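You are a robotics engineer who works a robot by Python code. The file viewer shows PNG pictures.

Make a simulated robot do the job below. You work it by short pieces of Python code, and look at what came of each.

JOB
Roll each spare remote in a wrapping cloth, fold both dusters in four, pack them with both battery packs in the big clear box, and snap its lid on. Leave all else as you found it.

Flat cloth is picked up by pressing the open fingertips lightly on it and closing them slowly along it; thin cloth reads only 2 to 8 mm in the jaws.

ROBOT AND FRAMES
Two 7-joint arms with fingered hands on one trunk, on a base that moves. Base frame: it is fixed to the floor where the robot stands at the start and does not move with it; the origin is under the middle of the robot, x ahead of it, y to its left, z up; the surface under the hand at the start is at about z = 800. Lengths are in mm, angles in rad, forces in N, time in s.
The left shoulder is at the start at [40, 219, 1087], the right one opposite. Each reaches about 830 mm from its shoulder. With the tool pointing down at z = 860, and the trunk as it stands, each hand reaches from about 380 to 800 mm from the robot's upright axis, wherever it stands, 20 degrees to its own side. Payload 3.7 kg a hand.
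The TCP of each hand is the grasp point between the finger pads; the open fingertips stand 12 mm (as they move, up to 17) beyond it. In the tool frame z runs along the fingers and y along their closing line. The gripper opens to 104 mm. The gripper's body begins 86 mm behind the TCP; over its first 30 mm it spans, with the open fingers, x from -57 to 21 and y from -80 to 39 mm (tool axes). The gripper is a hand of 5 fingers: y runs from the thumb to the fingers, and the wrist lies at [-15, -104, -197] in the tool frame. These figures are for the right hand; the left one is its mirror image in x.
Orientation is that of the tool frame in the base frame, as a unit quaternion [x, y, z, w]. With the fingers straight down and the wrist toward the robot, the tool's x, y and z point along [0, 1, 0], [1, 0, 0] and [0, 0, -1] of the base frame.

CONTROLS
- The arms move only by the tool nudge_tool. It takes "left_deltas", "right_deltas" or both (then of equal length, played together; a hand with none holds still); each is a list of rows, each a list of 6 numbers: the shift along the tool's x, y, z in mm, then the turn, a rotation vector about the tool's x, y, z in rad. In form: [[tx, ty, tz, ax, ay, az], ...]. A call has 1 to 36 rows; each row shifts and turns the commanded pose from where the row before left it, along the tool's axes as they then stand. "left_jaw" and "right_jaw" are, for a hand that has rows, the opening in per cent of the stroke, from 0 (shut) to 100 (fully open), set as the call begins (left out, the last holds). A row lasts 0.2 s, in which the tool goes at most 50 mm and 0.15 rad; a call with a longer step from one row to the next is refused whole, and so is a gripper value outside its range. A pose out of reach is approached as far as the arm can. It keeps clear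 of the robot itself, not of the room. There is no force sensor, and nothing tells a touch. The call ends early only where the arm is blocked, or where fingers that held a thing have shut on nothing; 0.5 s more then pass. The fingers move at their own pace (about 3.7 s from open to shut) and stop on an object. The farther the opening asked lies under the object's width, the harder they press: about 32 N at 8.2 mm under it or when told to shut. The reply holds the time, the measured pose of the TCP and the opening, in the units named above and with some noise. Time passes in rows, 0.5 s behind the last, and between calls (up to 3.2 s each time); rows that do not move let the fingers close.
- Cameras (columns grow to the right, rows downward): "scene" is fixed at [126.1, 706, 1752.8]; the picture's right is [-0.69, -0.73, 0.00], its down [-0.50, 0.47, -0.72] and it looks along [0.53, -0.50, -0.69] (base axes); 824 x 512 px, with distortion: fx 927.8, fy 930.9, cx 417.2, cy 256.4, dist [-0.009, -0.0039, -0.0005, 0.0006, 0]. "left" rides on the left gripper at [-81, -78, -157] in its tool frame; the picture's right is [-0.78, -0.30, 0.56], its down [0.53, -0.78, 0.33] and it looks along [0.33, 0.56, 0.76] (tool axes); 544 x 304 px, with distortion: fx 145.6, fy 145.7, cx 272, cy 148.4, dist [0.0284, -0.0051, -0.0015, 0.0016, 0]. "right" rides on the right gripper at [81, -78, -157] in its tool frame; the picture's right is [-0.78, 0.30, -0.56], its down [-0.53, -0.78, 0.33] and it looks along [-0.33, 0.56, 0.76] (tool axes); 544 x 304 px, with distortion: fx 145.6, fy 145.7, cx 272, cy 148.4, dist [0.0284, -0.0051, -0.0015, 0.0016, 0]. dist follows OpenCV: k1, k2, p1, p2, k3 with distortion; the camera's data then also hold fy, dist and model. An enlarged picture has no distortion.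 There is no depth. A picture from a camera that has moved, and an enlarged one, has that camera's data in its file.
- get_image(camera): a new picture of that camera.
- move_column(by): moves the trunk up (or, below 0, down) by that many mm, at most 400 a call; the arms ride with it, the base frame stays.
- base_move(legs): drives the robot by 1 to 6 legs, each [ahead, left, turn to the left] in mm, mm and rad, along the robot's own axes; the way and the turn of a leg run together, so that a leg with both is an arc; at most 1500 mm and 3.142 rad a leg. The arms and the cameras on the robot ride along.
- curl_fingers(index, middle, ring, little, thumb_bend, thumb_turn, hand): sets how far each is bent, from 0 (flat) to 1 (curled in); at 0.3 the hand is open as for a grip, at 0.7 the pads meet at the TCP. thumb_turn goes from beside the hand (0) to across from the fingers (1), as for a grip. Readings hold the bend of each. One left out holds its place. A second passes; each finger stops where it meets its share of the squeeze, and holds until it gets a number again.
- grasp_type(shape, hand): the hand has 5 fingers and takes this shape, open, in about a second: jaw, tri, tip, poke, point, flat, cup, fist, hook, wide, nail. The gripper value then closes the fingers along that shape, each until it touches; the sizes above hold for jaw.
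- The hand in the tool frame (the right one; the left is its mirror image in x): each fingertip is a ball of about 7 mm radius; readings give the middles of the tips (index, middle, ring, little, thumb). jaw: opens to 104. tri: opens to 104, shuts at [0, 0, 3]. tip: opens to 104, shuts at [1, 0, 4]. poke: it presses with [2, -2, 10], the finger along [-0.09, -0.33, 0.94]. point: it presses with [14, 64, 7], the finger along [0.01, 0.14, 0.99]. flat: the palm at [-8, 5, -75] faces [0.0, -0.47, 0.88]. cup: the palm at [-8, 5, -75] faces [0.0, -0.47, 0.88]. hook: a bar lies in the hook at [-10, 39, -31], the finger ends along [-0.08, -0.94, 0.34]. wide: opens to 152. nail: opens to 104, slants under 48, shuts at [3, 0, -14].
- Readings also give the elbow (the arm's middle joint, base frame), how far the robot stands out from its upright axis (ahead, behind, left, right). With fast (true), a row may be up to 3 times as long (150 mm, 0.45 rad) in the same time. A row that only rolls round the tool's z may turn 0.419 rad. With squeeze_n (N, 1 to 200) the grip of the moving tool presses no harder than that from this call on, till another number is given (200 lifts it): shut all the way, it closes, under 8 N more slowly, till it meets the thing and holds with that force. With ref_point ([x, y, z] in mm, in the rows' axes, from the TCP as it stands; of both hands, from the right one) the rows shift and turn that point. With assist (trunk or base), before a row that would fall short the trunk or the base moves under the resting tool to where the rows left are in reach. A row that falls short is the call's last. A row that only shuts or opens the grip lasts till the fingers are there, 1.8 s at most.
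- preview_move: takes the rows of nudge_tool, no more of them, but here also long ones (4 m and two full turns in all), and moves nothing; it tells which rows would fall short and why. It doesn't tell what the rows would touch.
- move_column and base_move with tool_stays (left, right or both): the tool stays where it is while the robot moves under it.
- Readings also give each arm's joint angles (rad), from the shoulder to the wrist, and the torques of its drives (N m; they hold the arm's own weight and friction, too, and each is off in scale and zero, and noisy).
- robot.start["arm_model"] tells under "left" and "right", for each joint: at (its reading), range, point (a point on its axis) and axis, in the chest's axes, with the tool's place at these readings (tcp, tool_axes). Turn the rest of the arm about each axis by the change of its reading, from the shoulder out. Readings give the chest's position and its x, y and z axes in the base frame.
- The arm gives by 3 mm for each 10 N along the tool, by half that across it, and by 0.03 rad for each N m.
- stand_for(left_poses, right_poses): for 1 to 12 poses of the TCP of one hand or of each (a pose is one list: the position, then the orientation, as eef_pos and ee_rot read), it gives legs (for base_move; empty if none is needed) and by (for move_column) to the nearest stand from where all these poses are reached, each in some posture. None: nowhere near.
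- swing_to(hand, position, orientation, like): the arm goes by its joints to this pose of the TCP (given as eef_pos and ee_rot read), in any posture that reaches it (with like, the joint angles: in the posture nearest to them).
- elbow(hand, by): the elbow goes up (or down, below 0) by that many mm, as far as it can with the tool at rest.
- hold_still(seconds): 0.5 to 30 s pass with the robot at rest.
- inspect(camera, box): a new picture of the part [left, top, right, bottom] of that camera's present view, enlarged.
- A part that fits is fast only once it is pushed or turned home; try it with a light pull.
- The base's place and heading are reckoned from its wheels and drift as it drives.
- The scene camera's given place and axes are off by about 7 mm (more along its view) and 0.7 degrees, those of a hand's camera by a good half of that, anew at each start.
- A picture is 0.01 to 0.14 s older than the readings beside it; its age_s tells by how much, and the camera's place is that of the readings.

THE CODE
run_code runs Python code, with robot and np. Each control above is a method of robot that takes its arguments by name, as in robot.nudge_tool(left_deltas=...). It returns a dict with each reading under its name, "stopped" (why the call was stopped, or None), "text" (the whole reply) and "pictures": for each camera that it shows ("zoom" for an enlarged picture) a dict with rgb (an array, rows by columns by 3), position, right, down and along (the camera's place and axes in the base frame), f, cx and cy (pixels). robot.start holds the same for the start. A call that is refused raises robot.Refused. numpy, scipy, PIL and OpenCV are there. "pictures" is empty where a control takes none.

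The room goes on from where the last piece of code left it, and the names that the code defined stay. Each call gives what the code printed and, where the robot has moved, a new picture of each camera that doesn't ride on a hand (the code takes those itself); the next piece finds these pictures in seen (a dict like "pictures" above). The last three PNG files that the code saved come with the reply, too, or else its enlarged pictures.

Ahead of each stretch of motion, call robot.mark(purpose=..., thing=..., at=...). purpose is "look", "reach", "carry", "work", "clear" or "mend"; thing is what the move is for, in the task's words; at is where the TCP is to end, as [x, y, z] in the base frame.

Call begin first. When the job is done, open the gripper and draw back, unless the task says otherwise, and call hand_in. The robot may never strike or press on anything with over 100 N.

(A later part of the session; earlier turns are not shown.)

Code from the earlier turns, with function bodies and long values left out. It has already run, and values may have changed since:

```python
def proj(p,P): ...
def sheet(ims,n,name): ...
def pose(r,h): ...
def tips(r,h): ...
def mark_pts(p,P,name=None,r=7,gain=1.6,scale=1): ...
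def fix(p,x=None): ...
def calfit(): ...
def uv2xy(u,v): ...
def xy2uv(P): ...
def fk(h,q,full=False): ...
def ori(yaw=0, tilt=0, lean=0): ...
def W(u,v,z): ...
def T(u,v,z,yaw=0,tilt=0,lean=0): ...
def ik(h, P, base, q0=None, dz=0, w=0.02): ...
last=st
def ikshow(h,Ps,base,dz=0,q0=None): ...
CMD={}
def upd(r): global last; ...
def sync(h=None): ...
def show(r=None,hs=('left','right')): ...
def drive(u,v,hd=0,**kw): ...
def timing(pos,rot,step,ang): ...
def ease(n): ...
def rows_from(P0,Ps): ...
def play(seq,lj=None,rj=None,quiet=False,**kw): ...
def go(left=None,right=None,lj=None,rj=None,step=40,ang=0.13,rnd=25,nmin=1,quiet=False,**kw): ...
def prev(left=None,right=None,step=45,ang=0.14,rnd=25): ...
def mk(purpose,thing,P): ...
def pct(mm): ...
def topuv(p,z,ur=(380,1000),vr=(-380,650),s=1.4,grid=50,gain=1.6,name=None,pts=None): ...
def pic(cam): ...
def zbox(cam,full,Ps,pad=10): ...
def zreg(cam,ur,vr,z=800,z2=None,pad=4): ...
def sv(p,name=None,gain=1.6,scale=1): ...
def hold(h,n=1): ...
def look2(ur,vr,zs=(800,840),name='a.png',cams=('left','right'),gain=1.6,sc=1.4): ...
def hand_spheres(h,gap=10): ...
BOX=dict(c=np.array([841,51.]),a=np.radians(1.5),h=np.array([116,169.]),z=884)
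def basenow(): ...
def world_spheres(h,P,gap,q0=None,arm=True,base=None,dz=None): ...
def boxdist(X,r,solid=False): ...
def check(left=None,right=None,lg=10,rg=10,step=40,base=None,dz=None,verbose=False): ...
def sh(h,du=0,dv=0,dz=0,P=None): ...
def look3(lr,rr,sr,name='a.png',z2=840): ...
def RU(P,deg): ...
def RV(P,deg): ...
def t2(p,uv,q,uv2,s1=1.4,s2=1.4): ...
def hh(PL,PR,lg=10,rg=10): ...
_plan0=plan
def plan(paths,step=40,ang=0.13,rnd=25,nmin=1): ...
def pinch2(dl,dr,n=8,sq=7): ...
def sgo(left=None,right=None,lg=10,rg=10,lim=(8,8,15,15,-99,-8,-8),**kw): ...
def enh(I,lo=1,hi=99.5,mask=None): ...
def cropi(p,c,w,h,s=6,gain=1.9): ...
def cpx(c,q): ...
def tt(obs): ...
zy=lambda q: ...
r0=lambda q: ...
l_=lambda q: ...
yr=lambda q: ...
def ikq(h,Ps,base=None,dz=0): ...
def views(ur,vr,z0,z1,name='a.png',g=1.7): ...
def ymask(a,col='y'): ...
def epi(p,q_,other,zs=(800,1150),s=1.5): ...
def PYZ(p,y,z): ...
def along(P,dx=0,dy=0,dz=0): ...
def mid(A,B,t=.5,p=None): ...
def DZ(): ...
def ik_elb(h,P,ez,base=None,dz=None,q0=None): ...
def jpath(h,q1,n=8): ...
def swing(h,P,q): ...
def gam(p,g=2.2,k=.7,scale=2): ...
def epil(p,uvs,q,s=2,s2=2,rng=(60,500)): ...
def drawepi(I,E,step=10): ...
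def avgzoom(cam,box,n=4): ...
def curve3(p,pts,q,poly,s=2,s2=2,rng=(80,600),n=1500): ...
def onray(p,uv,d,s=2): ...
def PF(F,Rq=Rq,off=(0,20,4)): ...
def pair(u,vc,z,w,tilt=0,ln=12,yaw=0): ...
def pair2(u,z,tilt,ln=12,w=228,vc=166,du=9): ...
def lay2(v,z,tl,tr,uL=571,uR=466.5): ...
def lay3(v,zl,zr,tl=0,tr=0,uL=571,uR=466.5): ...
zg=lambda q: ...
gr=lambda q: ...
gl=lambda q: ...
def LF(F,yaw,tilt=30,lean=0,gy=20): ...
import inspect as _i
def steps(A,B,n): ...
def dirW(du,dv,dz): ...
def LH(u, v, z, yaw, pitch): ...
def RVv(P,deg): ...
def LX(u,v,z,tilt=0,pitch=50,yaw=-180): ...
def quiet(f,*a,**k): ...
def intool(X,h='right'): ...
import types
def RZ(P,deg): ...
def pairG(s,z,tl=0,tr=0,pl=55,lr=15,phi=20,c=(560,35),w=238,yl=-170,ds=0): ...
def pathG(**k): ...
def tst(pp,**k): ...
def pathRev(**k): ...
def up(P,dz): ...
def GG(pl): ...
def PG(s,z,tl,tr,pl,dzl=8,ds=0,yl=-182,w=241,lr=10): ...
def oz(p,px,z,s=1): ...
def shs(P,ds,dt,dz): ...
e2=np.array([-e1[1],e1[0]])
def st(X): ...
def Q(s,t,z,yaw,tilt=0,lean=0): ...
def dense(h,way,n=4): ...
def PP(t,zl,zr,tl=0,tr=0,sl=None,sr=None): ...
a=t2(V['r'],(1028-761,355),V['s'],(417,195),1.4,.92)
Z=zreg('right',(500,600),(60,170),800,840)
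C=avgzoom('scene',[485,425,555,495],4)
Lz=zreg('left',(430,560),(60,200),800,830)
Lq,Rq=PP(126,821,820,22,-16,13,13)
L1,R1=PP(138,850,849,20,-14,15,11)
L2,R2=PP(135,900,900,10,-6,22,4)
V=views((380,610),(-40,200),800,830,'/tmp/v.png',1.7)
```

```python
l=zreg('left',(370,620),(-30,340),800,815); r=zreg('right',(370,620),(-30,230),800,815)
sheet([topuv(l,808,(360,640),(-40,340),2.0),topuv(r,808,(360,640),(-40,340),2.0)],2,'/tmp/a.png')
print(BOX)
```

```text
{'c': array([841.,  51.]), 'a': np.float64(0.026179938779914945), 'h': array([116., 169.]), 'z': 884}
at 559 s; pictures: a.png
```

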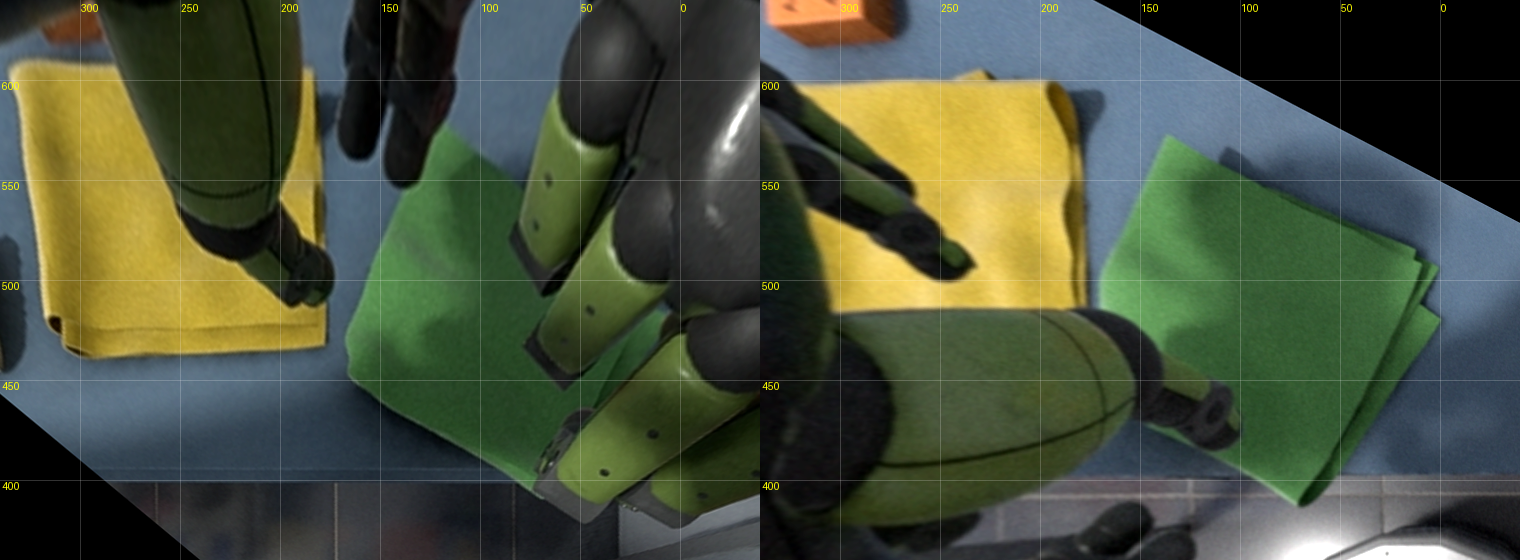

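```python
cm=np.array([423.,125.])
a=cm-9*e2
Pg=T(a[0],a[1],817,148,-8,0)
LREST=T(450,400,1010,-10,10)
wl=[mid(CMD['left'],LREST,0.4,p=(455,270,960)),LREST]
wr=[mid(CMD['right'],Pg,0.4,p=(408,85,892)),up(Pg,32)]
mk('reach','green duster',Pg)
sgo(left=wl,right=wr,lg=28,rg=34,rj=pct(36),lim=(12,8,22,15,8,-8,-8),step=30)
r=zreg('right',(370,560),(20,200),800,850)
sheet([topuv(r,808,(360,600),(-10,220),2.6),gam(r,2,0.7,1.4)],2,'/tmp/a.png')
```

```text
min: hands 46 box 215 wallR 77 wallB 421 table 81 ikL -0 ikR -0 rows [0, 0, 0, 8, 8, 6, 6] of 9
t 562.2 stopped None
  left [ 451.4  400.  1007.5] err [ 1.4 -0.  -2.5] [ 0.  -0.5  0.5] gap 27.0 elb [ 137.  669. 1213.] q [0.57, 1.51, -0.78, 2.5, 0.69, -0.96, 1.04]
  right [430.9 121.2 849.9] err [0.3 1.  0.9] [-0.  -0.1 -0. ] gap 35.9 elb [ 367. -169. 1066.] q [0.97, 0.34, -1.32, 1.56, 1.51, -1.51, -1.44]
at 562 s; pictures: scene, a.png
```

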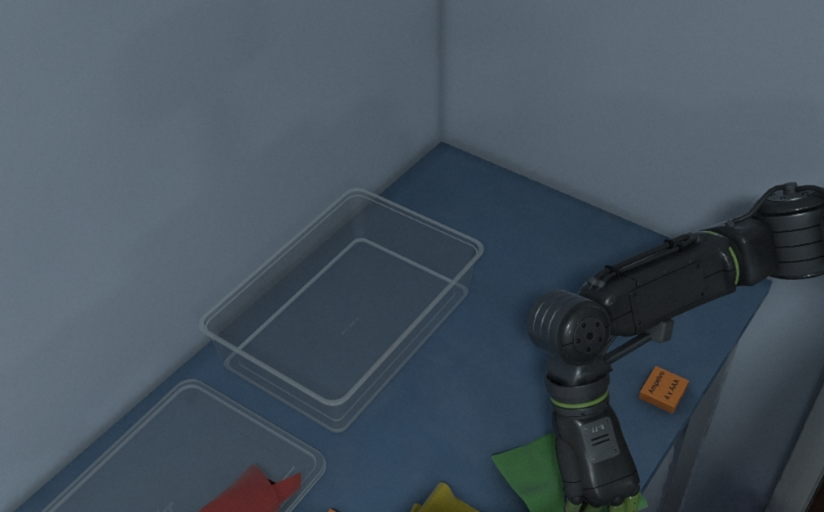

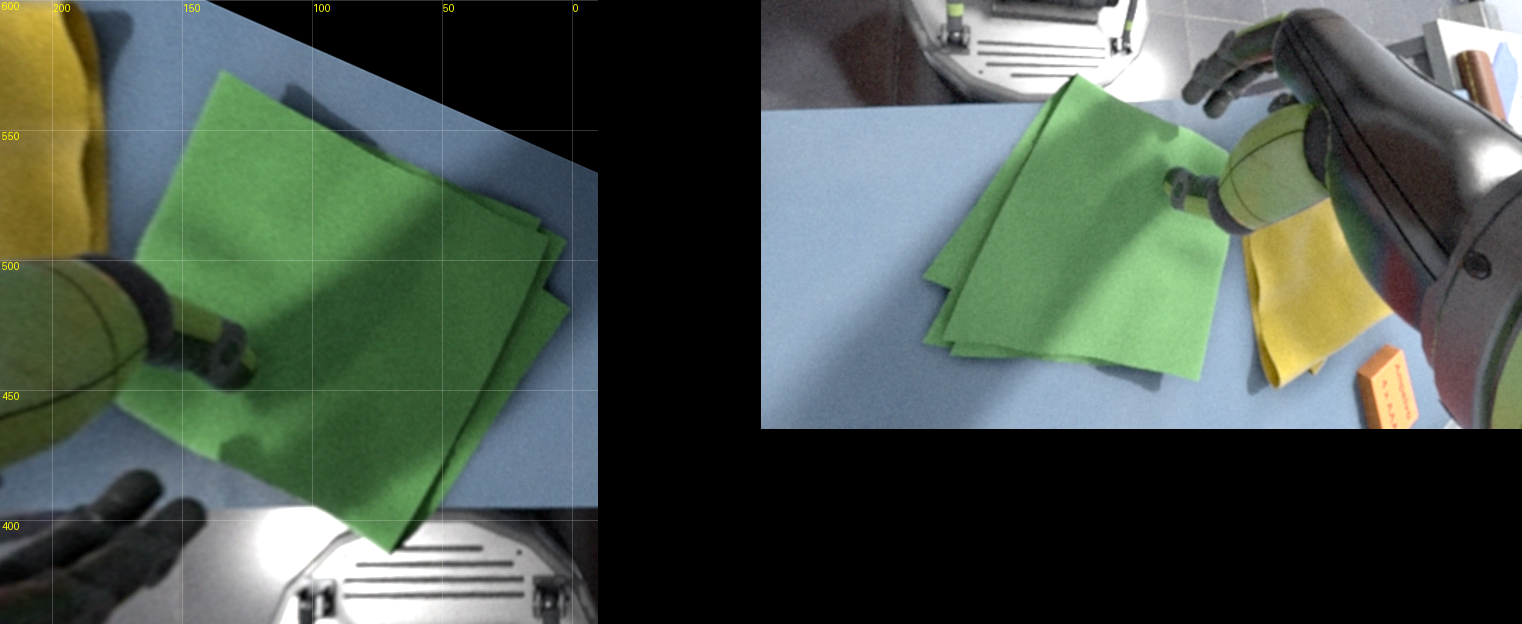

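```python
r=pic('right'); l=pic('left')
sheet([gam(r,1.2,0.8,2),gam(l,1.2,0.8,2)],1,'/tmp/a.png')
for p in (r,l):
    print(np.round(proj(p,np.array([W(313,653,0),W(313,653,400),W(313,653,800),W(313,653,1200),W(253,670,1750)]))*2))
```

```text
[[545. 326.]
 [615. 308.]
 [776. 265.]
 [ nan  nan]
 [ nan  nan]]
[[716. 577.]
 [668. 610.]
 [529. 710.]
 [ nan  nan]
 [ nan  nan]]
at 562 s; pictures: a.png
```

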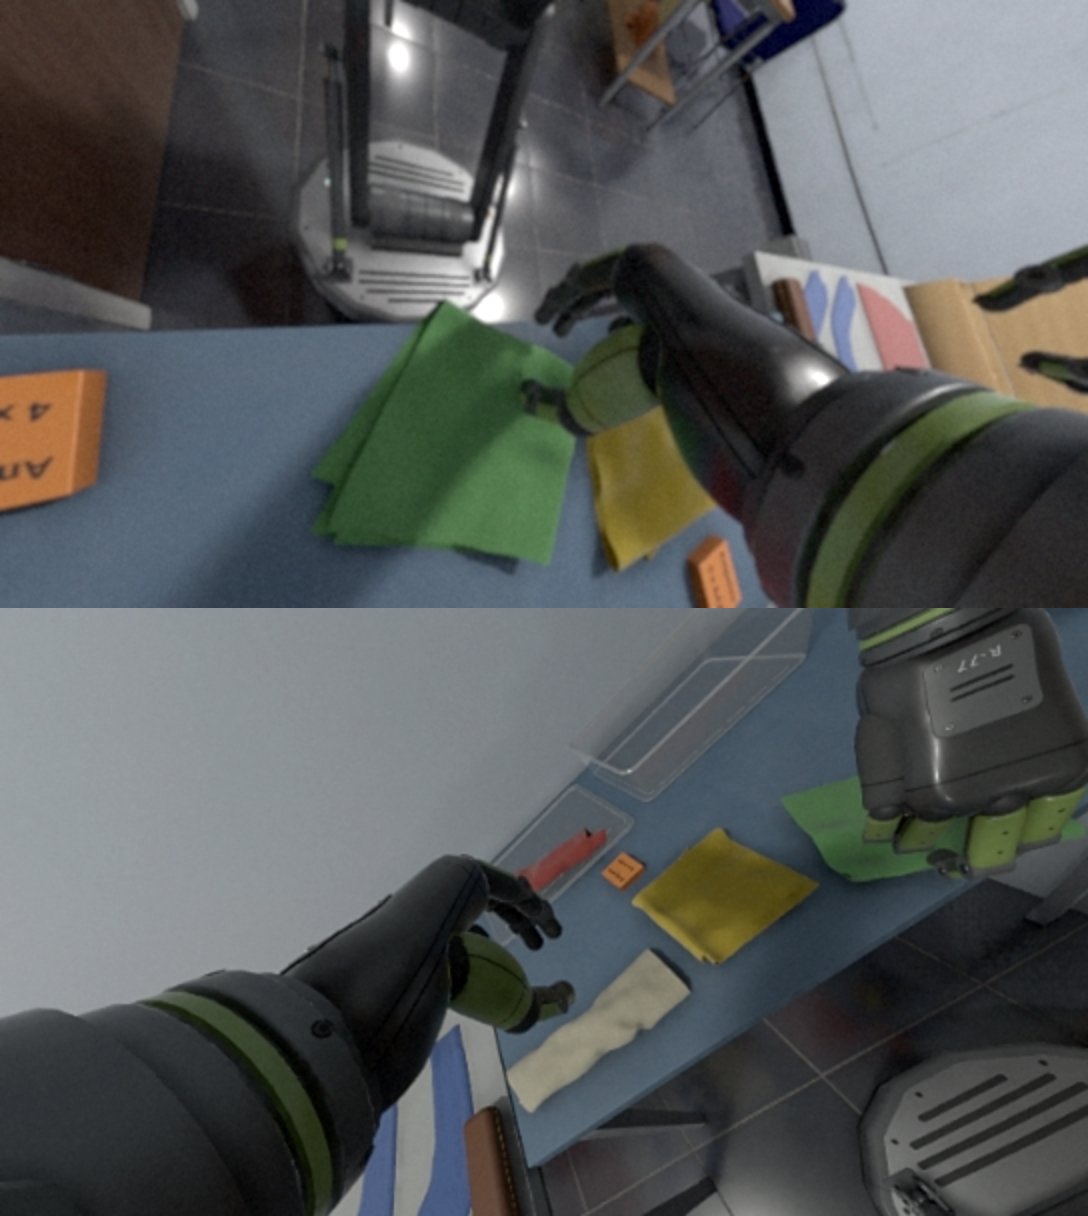

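```python
print(np.round(oz(r,(910,290),780,2)),np.round(oz(r,(755,255),780,2)))
Pg=T(430,120.5,816,148,-8,0)
mk('reach','green duster',Pg)
sgo(right=[Pg],lg=28,rg=36,lim=(12,8,22,15,0,-8,-8),step=14)
pinch2(None,(0,0,0),n=6,sq=8)
Z=zreg('right',(390,480),(60,180),800,830); Z2=zreg('left',(390,520),(40,190),800,850)
sheet([gam(Z,2.0,0.7,1.4),gam(Z2,2.0,0.7,1.4)],2,'/tmp/a.png')
```

```text
[ 315. 1827.  780.] [288. 635. 780.]
Traceback (most recent call last):
  File "code24", line 27, in check
    seq=plan(dict(left=left,right=right),step); n=len(next(iter(seq.values()))); q={'left':None,'right':None}; res=[]
  File "code77", line 5, in plan
    if len(paths)<2 or len(paths['left'])!=len(paths['right']): return _plan0(paths,step,ang,rnd,nmin)
                                                                       ~~~~~~^^^^^^^^^^^^^^^^^^^^^^^^^
  File "code10", line 52, in plan
    D={h:dense(CMD[h],w,rnd) for h,w in paths.items() if w}
         ~~~~~^^^^^^^^^^^^^^
  File "code238", line 10, in dense
    Ps=[];A0=CMD[h]
             ~~~^^^
TypeError: unhashable type: 'numpy.ndarray'
at 562 s; pictures: none, as the robot has not moved
```

```python
import gc,dis
c=[o for o in gc.get_objects() if isinstance(o,types.FunctionType) and o.__name__=='dense']
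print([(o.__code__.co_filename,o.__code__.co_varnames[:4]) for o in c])
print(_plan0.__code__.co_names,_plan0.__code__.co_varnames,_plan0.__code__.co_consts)
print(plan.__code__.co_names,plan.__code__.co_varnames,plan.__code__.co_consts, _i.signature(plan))
import linecache
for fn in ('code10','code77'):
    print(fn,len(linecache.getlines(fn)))
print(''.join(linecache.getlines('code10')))
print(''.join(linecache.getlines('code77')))
```

```text
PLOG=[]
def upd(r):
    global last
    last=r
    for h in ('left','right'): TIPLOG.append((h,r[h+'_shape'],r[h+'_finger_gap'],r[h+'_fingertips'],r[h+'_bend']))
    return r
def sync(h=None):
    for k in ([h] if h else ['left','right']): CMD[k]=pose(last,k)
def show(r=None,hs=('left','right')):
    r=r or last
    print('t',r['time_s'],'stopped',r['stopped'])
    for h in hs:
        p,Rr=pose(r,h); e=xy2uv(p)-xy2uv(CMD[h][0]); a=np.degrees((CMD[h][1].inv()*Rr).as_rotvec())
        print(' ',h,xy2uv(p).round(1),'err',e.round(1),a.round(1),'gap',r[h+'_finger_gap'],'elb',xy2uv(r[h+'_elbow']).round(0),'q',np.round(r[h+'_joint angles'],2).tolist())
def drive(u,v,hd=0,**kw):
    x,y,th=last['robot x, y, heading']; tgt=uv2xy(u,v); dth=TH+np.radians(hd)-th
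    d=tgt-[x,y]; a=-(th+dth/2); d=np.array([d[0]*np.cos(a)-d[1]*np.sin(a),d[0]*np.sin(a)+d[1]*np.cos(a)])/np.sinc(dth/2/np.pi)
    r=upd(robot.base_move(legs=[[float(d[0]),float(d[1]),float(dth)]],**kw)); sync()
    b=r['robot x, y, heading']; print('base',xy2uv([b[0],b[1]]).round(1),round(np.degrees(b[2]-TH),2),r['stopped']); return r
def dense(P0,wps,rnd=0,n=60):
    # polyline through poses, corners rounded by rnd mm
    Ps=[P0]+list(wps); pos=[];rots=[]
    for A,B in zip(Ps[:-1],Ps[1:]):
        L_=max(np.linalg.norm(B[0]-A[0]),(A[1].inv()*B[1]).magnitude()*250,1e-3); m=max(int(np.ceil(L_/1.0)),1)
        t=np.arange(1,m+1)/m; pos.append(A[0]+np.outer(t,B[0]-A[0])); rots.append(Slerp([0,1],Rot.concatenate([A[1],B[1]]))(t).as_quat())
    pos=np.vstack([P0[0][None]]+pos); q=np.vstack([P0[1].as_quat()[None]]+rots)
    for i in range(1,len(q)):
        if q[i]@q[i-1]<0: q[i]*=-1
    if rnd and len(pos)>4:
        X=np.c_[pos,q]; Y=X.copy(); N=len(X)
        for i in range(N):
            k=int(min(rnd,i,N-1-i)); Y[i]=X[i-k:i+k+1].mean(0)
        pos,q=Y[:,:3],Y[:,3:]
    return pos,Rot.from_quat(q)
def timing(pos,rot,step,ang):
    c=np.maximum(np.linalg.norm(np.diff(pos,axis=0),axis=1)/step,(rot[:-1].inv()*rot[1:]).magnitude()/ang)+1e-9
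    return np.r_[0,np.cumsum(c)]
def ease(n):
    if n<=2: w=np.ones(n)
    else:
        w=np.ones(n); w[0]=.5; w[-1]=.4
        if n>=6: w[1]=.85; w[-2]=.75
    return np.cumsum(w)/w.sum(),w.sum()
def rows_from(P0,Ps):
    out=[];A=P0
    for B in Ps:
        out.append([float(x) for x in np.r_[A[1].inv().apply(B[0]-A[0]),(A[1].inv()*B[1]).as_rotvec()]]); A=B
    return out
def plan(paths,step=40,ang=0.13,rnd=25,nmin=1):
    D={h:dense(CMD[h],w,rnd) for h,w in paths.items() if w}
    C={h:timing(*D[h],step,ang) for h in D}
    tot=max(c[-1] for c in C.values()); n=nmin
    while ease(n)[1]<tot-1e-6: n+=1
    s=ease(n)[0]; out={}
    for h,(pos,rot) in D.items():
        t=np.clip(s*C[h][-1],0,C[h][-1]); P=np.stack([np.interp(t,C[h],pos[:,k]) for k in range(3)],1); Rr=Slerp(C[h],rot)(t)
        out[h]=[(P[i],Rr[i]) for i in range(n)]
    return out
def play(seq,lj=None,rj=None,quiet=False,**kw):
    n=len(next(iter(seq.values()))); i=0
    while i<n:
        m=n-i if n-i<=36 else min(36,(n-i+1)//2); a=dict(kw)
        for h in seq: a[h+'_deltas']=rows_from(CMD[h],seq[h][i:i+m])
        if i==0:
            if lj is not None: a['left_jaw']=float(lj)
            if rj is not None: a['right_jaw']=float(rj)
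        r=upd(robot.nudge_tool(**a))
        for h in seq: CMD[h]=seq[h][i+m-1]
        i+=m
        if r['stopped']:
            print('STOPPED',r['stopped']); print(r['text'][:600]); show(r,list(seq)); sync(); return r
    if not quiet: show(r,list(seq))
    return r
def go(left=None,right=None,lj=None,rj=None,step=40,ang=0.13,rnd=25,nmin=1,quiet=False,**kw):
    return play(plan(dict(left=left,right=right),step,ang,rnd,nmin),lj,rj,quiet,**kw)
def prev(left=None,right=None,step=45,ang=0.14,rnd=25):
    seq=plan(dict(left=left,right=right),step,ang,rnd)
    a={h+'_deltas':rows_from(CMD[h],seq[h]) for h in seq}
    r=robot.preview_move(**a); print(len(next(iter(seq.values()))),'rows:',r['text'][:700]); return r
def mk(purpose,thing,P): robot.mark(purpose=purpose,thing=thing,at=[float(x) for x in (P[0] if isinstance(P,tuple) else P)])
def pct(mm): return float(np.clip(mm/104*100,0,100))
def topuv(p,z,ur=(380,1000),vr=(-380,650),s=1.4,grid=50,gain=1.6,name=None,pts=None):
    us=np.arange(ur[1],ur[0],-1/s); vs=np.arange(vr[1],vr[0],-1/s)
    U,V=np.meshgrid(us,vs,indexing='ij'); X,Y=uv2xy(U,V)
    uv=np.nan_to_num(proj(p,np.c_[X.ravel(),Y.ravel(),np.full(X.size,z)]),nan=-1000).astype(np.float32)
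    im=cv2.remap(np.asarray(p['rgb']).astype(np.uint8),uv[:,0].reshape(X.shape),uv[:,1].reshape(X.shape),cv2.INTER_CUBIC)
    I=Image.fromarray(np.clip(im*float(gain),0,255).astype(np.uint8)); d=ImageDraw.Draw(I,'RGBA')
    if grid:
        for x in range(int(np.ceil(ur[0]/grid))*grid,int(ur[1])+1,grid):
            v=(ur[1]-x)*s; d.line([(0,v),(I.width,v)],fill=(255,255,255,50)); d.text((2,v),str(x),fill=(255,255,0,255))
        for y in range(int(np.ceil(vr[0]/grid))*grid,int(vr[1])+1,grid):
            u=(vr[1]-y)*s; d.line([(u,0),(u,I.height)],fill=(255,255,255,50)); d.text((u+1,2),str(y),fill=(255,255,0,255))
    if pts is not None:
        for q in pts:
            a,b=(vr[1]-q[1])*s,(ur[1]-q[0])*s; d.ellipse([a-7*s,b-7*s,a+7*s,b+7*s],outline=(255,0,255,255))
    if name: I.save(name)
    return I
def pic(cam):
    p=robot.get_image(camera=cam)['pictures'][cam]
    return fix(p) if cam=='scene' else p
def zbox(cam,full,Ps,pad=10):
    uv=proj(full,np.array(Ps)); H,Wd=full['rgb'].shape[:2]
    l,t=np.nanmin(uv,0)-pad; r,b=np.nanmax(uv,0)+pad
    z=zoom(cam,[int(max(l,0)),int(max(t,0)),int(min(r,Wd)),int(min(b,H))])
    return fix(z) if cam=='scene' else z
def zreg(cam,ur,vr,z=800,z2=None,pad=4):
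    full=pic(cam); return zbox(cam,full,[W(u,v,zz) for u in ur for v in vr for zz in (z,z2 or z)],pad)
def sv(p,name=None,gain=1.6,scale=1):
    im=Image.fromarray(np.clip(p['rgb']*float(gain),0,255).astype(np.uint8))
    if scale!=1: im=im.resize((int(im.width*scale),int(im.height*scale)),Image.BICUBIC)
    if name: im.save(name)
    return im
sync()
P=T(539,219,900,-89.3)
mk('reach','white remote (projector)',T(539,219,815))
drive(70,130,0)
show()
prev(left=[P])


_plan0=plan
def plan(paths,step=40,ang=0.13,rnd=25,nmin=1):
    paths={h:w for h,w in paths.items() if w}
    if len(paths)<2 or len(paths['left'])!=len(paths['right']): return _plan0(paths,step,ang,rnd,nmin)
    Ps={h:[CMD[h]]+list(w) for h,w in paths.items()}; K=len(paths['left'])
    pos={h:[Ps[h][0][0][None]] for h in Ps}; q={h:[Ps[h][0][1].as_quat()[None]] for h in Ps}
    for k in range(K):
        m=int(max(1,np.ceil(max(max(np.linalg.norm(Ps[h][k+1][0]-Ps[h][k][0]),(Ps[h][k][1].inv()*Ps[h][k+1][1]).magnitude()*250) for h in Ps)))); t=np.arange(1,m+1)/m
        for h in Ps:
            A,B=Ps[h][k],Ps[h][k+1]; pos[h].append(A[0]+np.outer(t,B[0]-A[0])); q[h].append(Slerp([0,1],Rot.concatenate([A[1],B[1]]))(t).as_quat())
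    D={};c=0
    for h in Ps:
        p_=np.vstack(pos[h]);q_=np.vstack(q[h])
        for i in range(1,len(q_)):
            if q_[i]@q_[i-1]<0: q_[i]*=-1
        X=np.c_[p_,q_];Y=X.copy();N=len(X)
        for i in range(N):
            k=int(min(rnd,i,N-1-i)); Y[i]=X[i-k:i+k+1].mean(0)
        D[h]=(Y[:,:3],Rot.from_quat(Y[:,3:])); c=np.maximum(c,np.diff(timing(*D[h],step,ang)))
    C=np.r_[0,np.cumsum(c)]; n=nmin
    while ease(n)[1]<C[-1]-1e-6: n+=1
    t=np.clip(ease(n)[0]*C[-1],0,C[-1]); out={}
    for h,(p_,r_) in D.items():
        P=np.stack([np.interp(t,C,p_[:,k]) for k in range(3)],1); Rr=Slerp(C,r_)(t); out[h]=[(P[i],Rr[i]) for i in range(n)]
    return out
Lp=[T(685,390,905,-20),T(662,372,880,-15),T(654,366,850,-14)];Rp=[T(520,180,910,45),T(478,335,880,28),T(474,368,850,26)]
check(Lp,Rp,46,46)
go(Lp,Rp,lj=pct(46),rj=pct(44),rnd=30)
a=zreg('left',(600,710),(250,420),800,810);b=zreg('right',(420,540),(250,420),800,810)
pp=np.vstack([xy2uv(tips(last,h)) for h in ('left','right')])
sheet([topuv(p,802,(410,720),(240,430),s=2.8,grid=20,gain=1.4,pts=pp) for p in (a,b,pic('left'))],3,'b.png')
at 562 s; pictures: none, as the robot has not moved
```

```python
dense2=dense
src=linecache.getlines('code10'); i0=[i for i,x in enumerate(src) if x.startswith('def dense')][0]; i1=[i for i,x in enumerate(src) if x.startswith('def timing')][0]
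exec(''.join(src[i0:i1]))
def srcof(f):
    L=linecache.getlines(f.__code__.co_filename); i=f.__code__.co_firstlineno-1; j=i+1
    while j<len(L) and (L[j].startswith(' ') or not L[j].strip()): j+=1
    return ''.join(L[i:j])
for f in (check,sgo,pinch2,ikq,T,DZ,swing): print(srcof(f))
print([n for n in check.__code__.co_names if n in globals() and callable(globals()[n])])
```

```text
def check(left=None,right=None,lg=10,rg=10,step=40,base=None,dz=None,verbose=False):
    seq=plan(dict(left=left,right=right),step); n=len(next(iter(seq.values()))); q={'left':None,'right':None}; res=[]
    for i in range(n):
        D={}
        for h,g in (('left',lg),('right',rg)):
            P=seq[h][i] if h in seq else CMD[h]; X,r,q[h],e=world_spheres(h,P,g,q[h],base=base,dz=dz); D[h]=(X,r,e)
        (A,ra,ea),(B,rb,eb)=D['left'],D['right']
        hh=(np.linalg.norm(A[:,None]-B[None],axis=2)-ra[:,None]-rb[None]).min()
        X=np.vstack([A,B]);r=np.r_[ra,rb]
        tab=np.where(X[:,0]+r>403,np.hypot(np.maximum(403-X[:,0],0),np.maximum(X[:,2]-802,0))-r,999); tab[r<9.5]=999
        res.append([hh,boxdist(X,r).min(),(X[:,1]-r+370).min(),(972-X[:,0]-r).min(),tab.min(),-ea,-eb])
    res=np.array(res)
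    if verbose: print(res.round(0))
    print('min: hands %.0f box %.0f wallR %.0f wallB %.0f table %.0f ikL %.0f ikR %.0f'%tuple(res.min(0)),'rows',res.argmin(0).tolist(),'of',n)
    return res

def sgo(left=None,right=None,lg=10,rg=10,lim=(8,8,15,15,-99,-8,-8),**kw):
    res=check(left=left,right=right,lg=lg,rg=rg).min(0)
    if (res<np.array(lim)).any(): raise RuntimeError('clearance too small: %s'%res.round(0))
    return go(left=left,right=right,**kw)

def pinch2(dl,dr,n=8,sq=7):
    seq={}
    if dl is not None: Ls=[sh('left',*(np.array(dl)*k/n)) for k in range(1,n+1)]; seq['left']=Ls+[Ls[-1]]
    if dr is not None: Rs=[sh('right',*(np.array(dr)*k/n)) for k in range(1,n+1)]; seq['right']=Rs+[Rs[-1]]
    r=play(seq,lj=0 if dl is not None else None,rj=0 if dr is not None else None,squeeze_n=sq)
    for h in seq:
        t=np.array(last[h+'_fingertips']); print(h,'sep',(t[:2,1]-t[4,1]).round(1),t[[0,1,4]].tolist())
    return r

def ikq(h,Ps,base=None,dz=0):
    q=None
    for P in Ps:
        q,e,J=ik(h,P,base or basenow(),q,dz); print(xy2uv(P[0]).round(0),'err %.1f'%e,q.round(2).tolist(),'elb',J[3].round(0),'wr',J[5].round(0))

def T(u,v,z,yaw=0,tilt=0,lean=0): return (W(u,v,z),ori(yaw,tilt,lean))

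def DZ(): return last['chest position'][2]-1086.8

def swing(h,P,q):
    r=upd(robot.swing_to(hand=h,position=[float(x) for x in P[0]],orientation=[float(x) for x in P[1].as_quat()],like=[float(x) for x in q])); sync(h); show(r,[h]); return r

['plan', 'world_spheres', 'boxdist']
at 562 s; pictures: none, as the robot has not moved
```

```python
Pg=T(430,120.5,816,148,-8,0)
mk('reach','green duster',Pg)
sgo(right=[Pg],lg=28,rg=36,lim=(12,8,22,15,0,-8,-8),step=14)
pinch2(None,(0,0,0),n=6,sq=8)
Z=zreg('right',(390,480),(60,180),800,830); Z2=zreg('left',(390,520),(40,190),800,850)
sheet([gam(Z,2.0,0.7,1.4),gam(Z2,2.0,0.7,1.4)],2,'/tmp/a.png')
```

```text
min: hands 226 box 215 wallR 153 wallB 422 table 48 ikL -0 ikR -0 rows [0, 0, 0, 0, 0, 0, 0] of 1
t 563.4 stopped None
  right [430.4 121.8 816.3] err [0.4 1.3 0.3] [-0.1 -0.2  0.1] gap 35.9 elb [ 360. -164. 1054.] q [0.93, 0.32, -1.35, 1.49, 1.47, -1.47, -1.5]
t 566.7 stopped None
  right [430.2 121.8 817.4] err [0.2 1.3 1.4] [-0.  -0.1 -0. ] gap 0.0 elb [ 360. -164. 1054.] q [0.93, 0.32, -1.35, 1.49, 1.47, -1.47, -1.5]
right sep [14.8 14.4] [[9.3, 2.7, 4.3], [-7.7, 2.3, 6.3], [-0.4, -12.1, 4.5]]
at 567 s; pictures: scene, a.png
```

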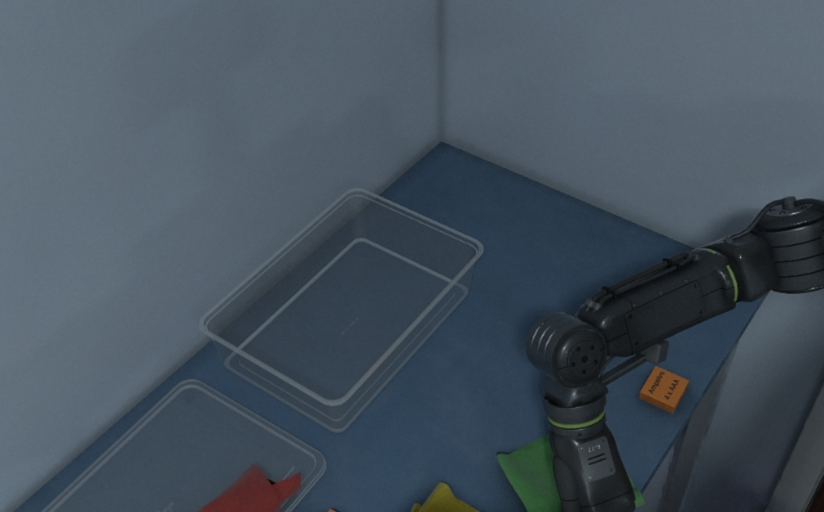

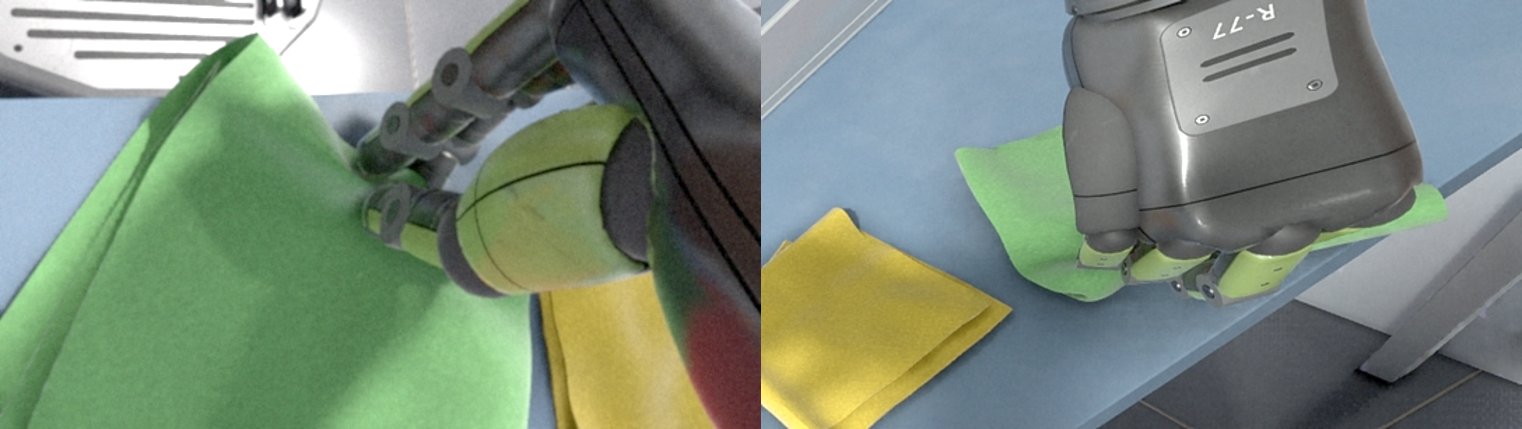

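```python
way=[T(436,117,865,148,-4),T(470,100,940,135,0),T(505,95,985,115,0)]
mk('carry','green duster',way[-1])
sgo(right=way,lim=(12,8,22,15,0,-8,-8),step=22)
V=views((420,590),(10,180),830,990,'/tmp/v.png',1.7)
```

```text
min: hands 214 box 208 wallR 104 wallB 361 table 64 ikL -0 ikR -0 rows [2, 7, 7, 7, 0, 0, 5] of 8
t 569.4 stopped None
  right [505.5  96.2 985.5] err [0.5 1.2 0.5] [-0.1  0.2 -0. ] gap 0.0 elb [ 378. -212. 1117.] q [1.12, 0.47, -1.07, 1.56, 1.71, -1.5, -1.02]
at 571 s; pictures: scene, v.png
```

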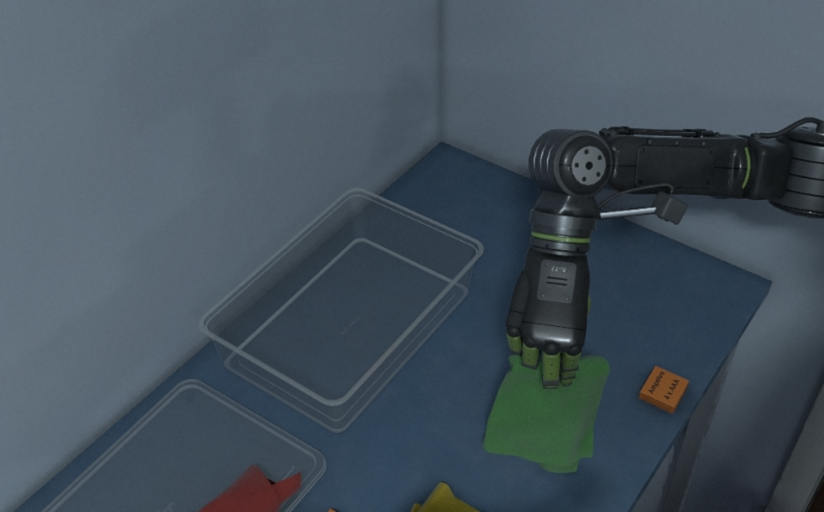

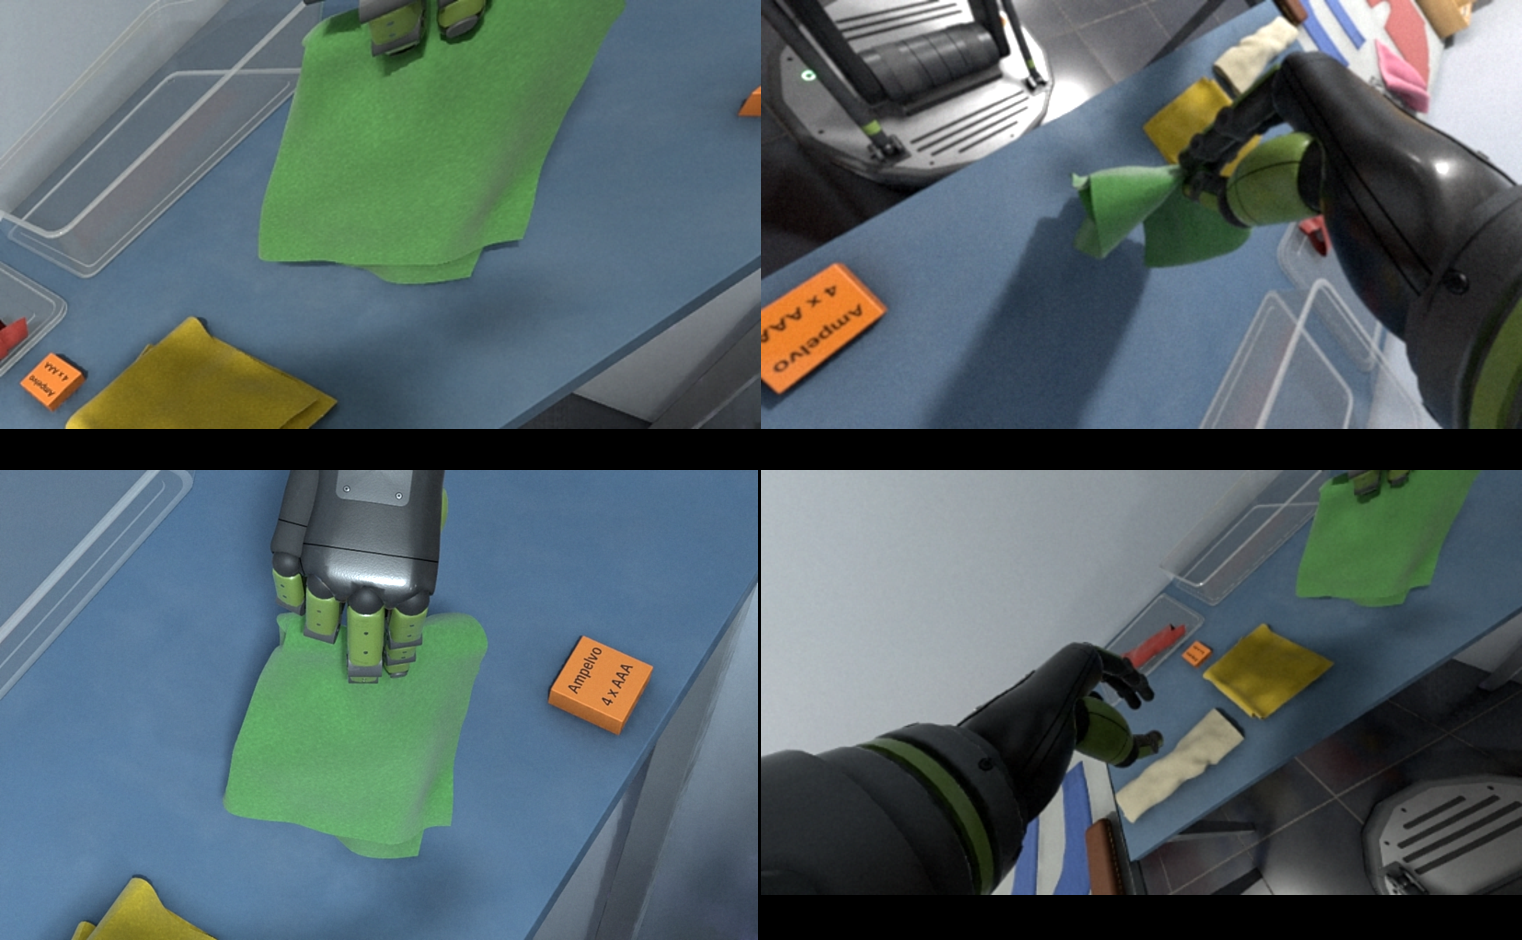

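```python
A=avgzoom('right',[200,140,320,225],4)
C=avgzoom('scene',[470,330,630,490],3)
B=zreg('left',(430,580),(40,130),830,1000)
sheet([gam(A,2.0,0.65,1.4),gam(C,2.0,0.7,0.92),gam(B,2,0.7,1.4)],2,'/tmp/a.png')
for a in [t2(V['l'],(260,260),V['s'],(226,340),1.4,.92),t2(V['l'],(524,237),V['s'],(452,354),1.4,.92),t2(V['l'],(471,277),V['s'],(418,385),1.4,.92),t2(V['l'],(380,277),V['s'],(345,375),1.4,.92)]: print(a)
```

```text
(array([562., 146., 858.]), np.float64(2.9))
(array([464.,  74., 846.]), np.float64(5.1))
(array([472.,  92., 829.]), np.float64(4.5))
(array([504., 116., 838.]), np.float64(4.0))
at 571 s; pictures: a.png
```

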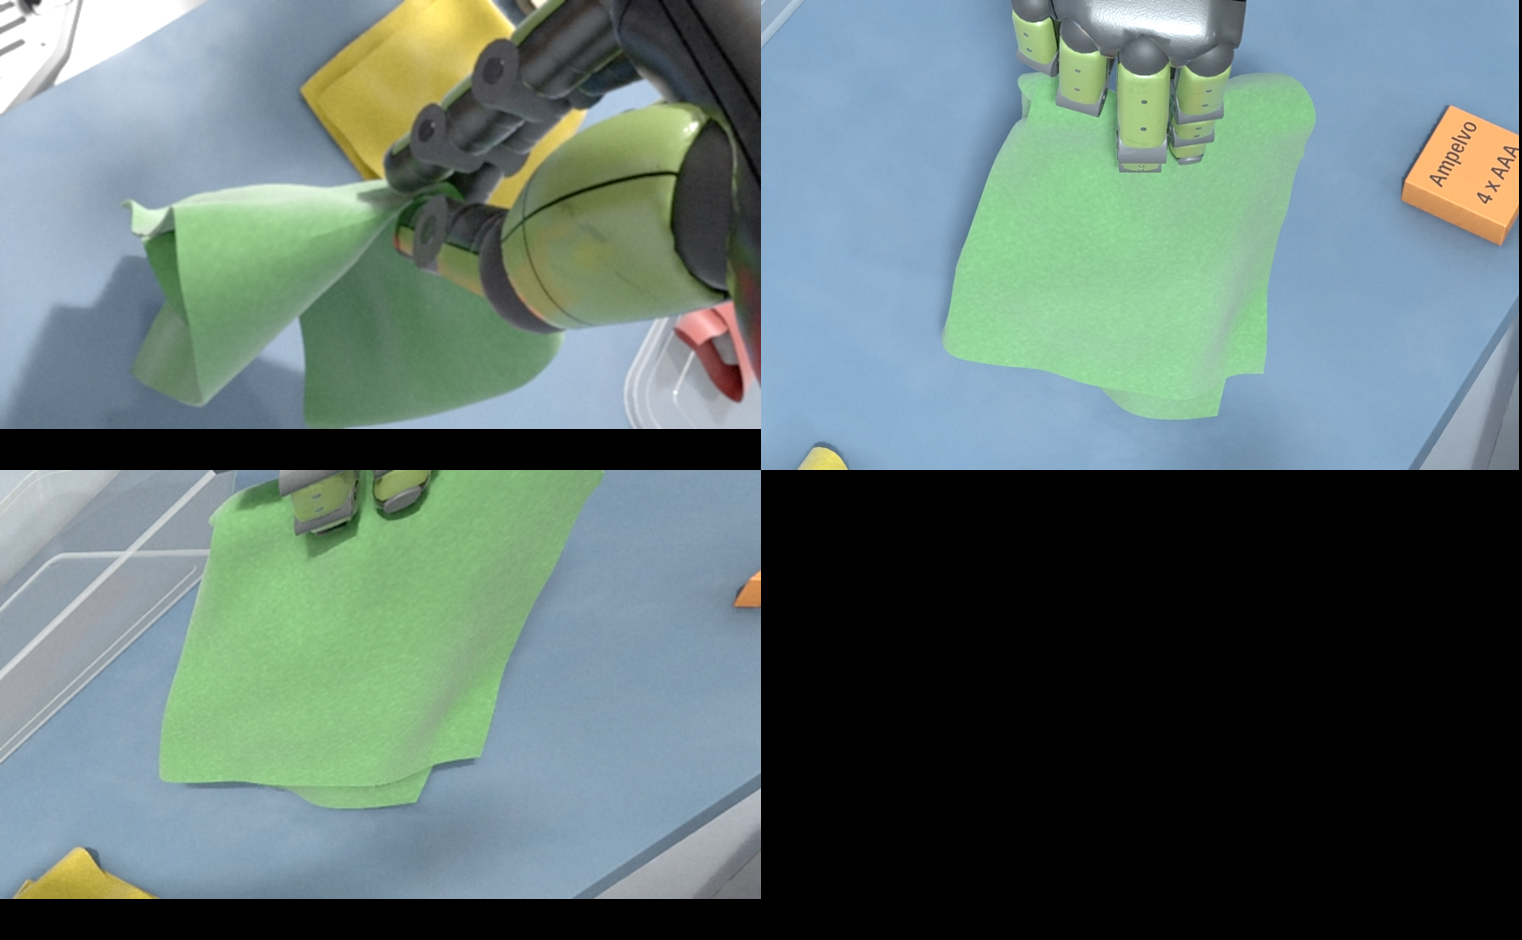

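```python
names=[k for k,v in list(globals().items()) if isinstance(v,dict) and 'rgb' in v and 'position' in v]
for k in names:
    p=globals()[k]; q=xy2uv(np.array(p['position']))
    if q[0]<400 and q[2]<1400: print(k,np.round(q),p['rgb'].shape)
P0=robot.start['pictures']
for k in P0: print(k,np.round(xy2uv(np.array(P0[k]['position']))))
sheet([gam(P0['left'],1.5,0.6,2),gam(P0['right'],1.5,0.6,2)],1,'/tmp/a.png')
```

```text
L [ 397.  279. 1003.] (304, 544, 3)
l [ 335.  340. 1149.] (304, 544, 3)
B [ 335.  340. 1149.] (307, 544, 3)
Z2 [ 335.  340. 1149.] (307, 544, 3)
Lz [325. 137. 946.] (307, 544, 3)
scene [ 247.  673. 1753.]
right [ 481. -131. 1163.]
left [ 415.  208. 1133.]
at 571 s; pictures: a.png
```

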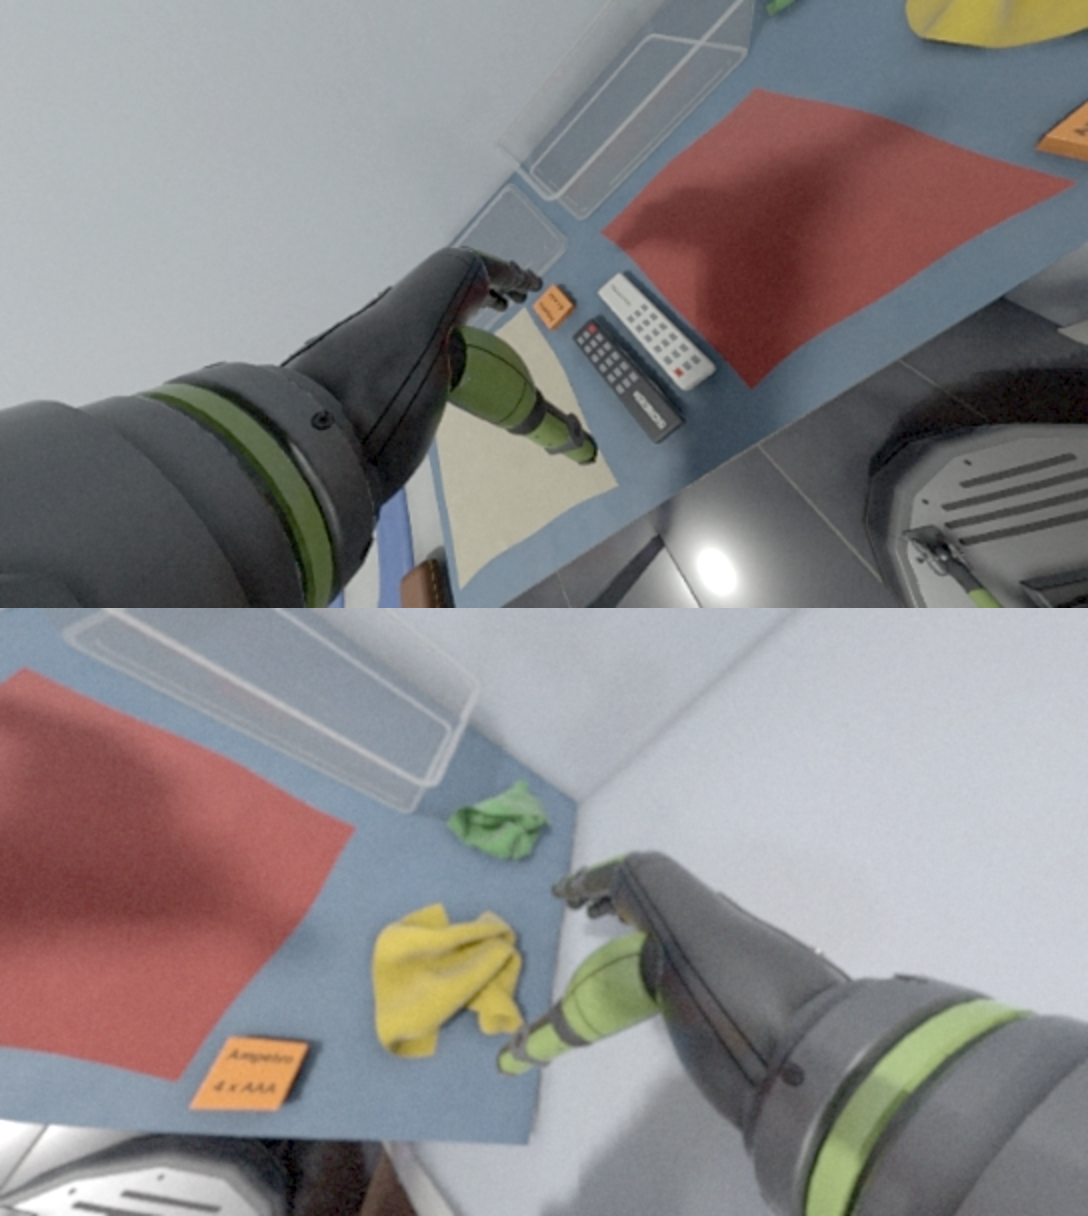

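```python
print(srcof(ori)); print(srcof(boxdist)); print(srcof(basenow))
P=T(815,0,900,90,-15,10); print([np.round(xy2uv(c),2) for c in P[1].as_matrix().T])
def GB(v,z,tilt=-10,u=816,lean=8,yaw=91): return T(u,v,z,yaw,tilt,lean)
path=[GB(-150,1060,-15),GB(-140,985,-15),GB(-80,958,-15),GB(-25,930,-15),GB(20,890,-15),GB(58,826,-18)]
for b in [(185,130,0),(205,130,0)]:
  for dz in (146,60,0):
    o=quiet(ikq,'right',path,base=b,dz=dz); print(b,dz,[x.split('err ')[1].split(' ')[0] for x in o],o[1].split('err')[1],o[-1].split('err')[1])
```

```text
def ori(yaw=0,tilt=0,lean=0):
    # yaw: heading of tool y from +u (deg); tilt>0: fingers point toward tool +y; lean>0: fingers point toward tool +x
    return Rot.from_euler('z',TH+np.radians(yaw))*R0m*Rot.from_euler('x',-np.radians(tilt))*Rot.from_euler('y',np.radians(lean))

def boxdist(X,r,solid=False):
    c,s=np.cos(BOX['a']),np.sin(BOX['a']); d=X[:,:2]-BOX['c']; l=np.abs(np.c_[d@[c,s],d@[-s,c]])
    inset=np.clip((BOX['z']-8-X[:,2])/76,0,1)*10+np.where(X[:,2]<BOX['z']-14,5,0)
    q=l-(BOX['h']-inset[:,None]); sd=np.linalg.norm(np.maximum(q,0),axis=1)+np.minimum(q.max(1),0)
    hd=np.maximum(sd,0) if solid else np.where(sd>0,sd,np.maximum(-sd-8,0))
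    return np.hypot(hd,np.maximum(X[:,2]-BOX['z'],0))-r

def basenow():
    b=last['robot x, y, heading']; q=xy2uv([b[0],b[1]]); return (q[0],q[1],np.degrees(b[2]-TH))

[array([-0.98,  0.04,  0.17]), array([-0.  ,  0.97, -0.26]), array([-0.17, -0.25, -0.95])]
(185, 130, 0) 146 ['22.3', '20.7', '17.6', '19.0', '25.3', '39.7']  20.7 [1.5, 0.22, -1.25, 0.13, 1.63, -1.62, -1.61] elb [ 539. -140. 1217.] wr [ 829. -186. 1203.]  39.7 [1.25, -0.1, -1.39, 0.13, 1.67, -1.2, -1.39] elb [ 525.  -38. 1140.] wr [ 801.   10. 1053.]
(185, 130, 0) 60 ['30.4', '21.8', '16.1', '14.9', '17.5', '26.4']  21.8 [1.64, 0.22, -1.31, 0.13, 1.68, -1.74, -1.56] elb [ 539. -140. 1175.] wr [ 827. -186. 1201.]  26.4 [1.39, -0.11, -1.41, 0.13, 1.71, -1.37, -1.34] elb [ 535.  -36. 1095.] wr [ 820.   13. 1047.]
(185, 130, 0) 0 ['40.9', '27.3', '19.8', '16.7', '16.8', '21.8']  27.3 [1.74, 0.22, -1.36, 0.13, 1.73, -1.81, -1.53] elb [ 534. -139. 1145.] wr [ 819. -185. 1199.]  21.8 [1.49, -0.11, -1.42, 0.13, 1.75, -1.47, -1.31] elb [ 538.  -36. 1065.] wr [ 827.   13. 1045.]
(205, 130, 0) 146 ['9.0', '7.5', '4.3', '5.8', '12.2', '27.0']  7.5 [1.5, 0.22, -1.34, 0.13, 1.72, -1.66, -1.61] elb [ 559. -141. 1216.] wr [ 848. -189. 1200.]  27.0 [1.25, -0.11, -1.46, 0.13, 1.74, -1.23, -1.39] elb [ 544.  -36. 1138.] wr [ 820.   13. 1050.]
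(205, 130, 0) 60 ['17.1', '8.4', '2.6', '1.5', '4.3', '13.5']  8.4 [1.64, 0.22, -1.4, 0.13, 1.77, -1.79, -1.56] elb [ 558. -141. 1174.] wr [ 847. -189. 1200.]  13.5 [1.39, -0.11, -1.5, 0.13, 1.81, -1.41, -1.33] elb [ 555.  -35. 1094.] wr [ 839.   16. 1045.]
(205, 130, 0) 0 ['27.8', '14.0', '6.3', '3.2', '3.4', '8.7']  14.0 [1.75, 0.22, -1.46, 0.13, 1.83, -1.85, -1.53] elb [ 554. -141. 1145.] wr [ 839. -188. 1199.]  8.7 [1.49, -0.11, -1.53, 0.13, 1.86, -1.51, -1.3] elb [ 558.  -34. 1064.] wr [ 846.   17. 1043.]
at 571 s; pictures: none, as the robot has not moved
```

```python
def GB(v,z,tilt=-10,u=816,lean=-9,yaw=91): return T(u,v,z,yaw,tilt,lean)
path=[GB(-150,1060,-15),GB(-140,985,-15),GB(-80,958,-15),GB(-25,930,-15),GB(20,890,-15),GB(58,826,-18)]
for b in [(185,130,0),(200,130,0)]:
  for dz in (146,60):
    o=quiet(ikq,'right',path,base=b,dz=dz); print(b,dz,[x.split('err ')[1].split(' ')[0] for x in o],o[1].split('err')[1],o[-1].split('err')[1])
```

```text
(185, 130, 0) 146 ['0.0', '0.0', '0.0', '0.0', '0.0', '2.1']  0.0 [1.37, 0.49, -1.12, 0.73, 1.55, -1.47, -1.48] elb [ 510. -223. 1183.] wr [ 801. -190. 1202.]  2.1 [1.23, -0.12, -1.21, 0.13, 1.46, -1.1, -1.53] elb [ 523.  -33. 1136.] wr [ 798.   19. 1046.]
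(185, 130, 0) 60 ['0.0', '0.0', '0.0', '0.0', '0.0', '0.0']  0.0 [1.52, 0.48, -1.13, 0.71, 1.58, -1.61, -1.44] elb [ 516. -221. 1141.] wr [ 801. -190. 1202.]  0.0 [1.3, 0.09, -1.25, 0.61, 1.43, -1.26, -1.22] elb [ 534. -101. 1069.] wr [ 801.   19. 1046.]
(200, 130, 0) 146 ['0.0', '0.0', '0.0', '0.0', '0.0', '0.0']  0.0 [1.33, 0.56, -1.1, 0.87, 1.54, -1.47, -1.41] elb [ 513. -243. 1175.] wr [ 801. -190. 1202.]  0.0 [1.16, 0.05, -1.23, 0.51, 1.38, -1.12, -1.31] elb [ 536.  -86. 1114.] wr [ 801.   19. 1046.]
(200, 130, 0) 60 ['0.0', '0.0', '0.0', '0.0', '0.0', '0.0']  0.0 [1.48, 0.55, -1.1, 0.86, 1.57, -1.61, -1.36] elb [ 520. -240. 1132.] wr [ 801. -190. 1202.]  0.0 [1.27, 0.17, -1.24, 0.78, 1.39, -1.27, -1.13] elb [ 545. -123. 1060.] wr [ 801.   19. 1046.]
at 571 s; pictures: none, as the robot has not moved
```

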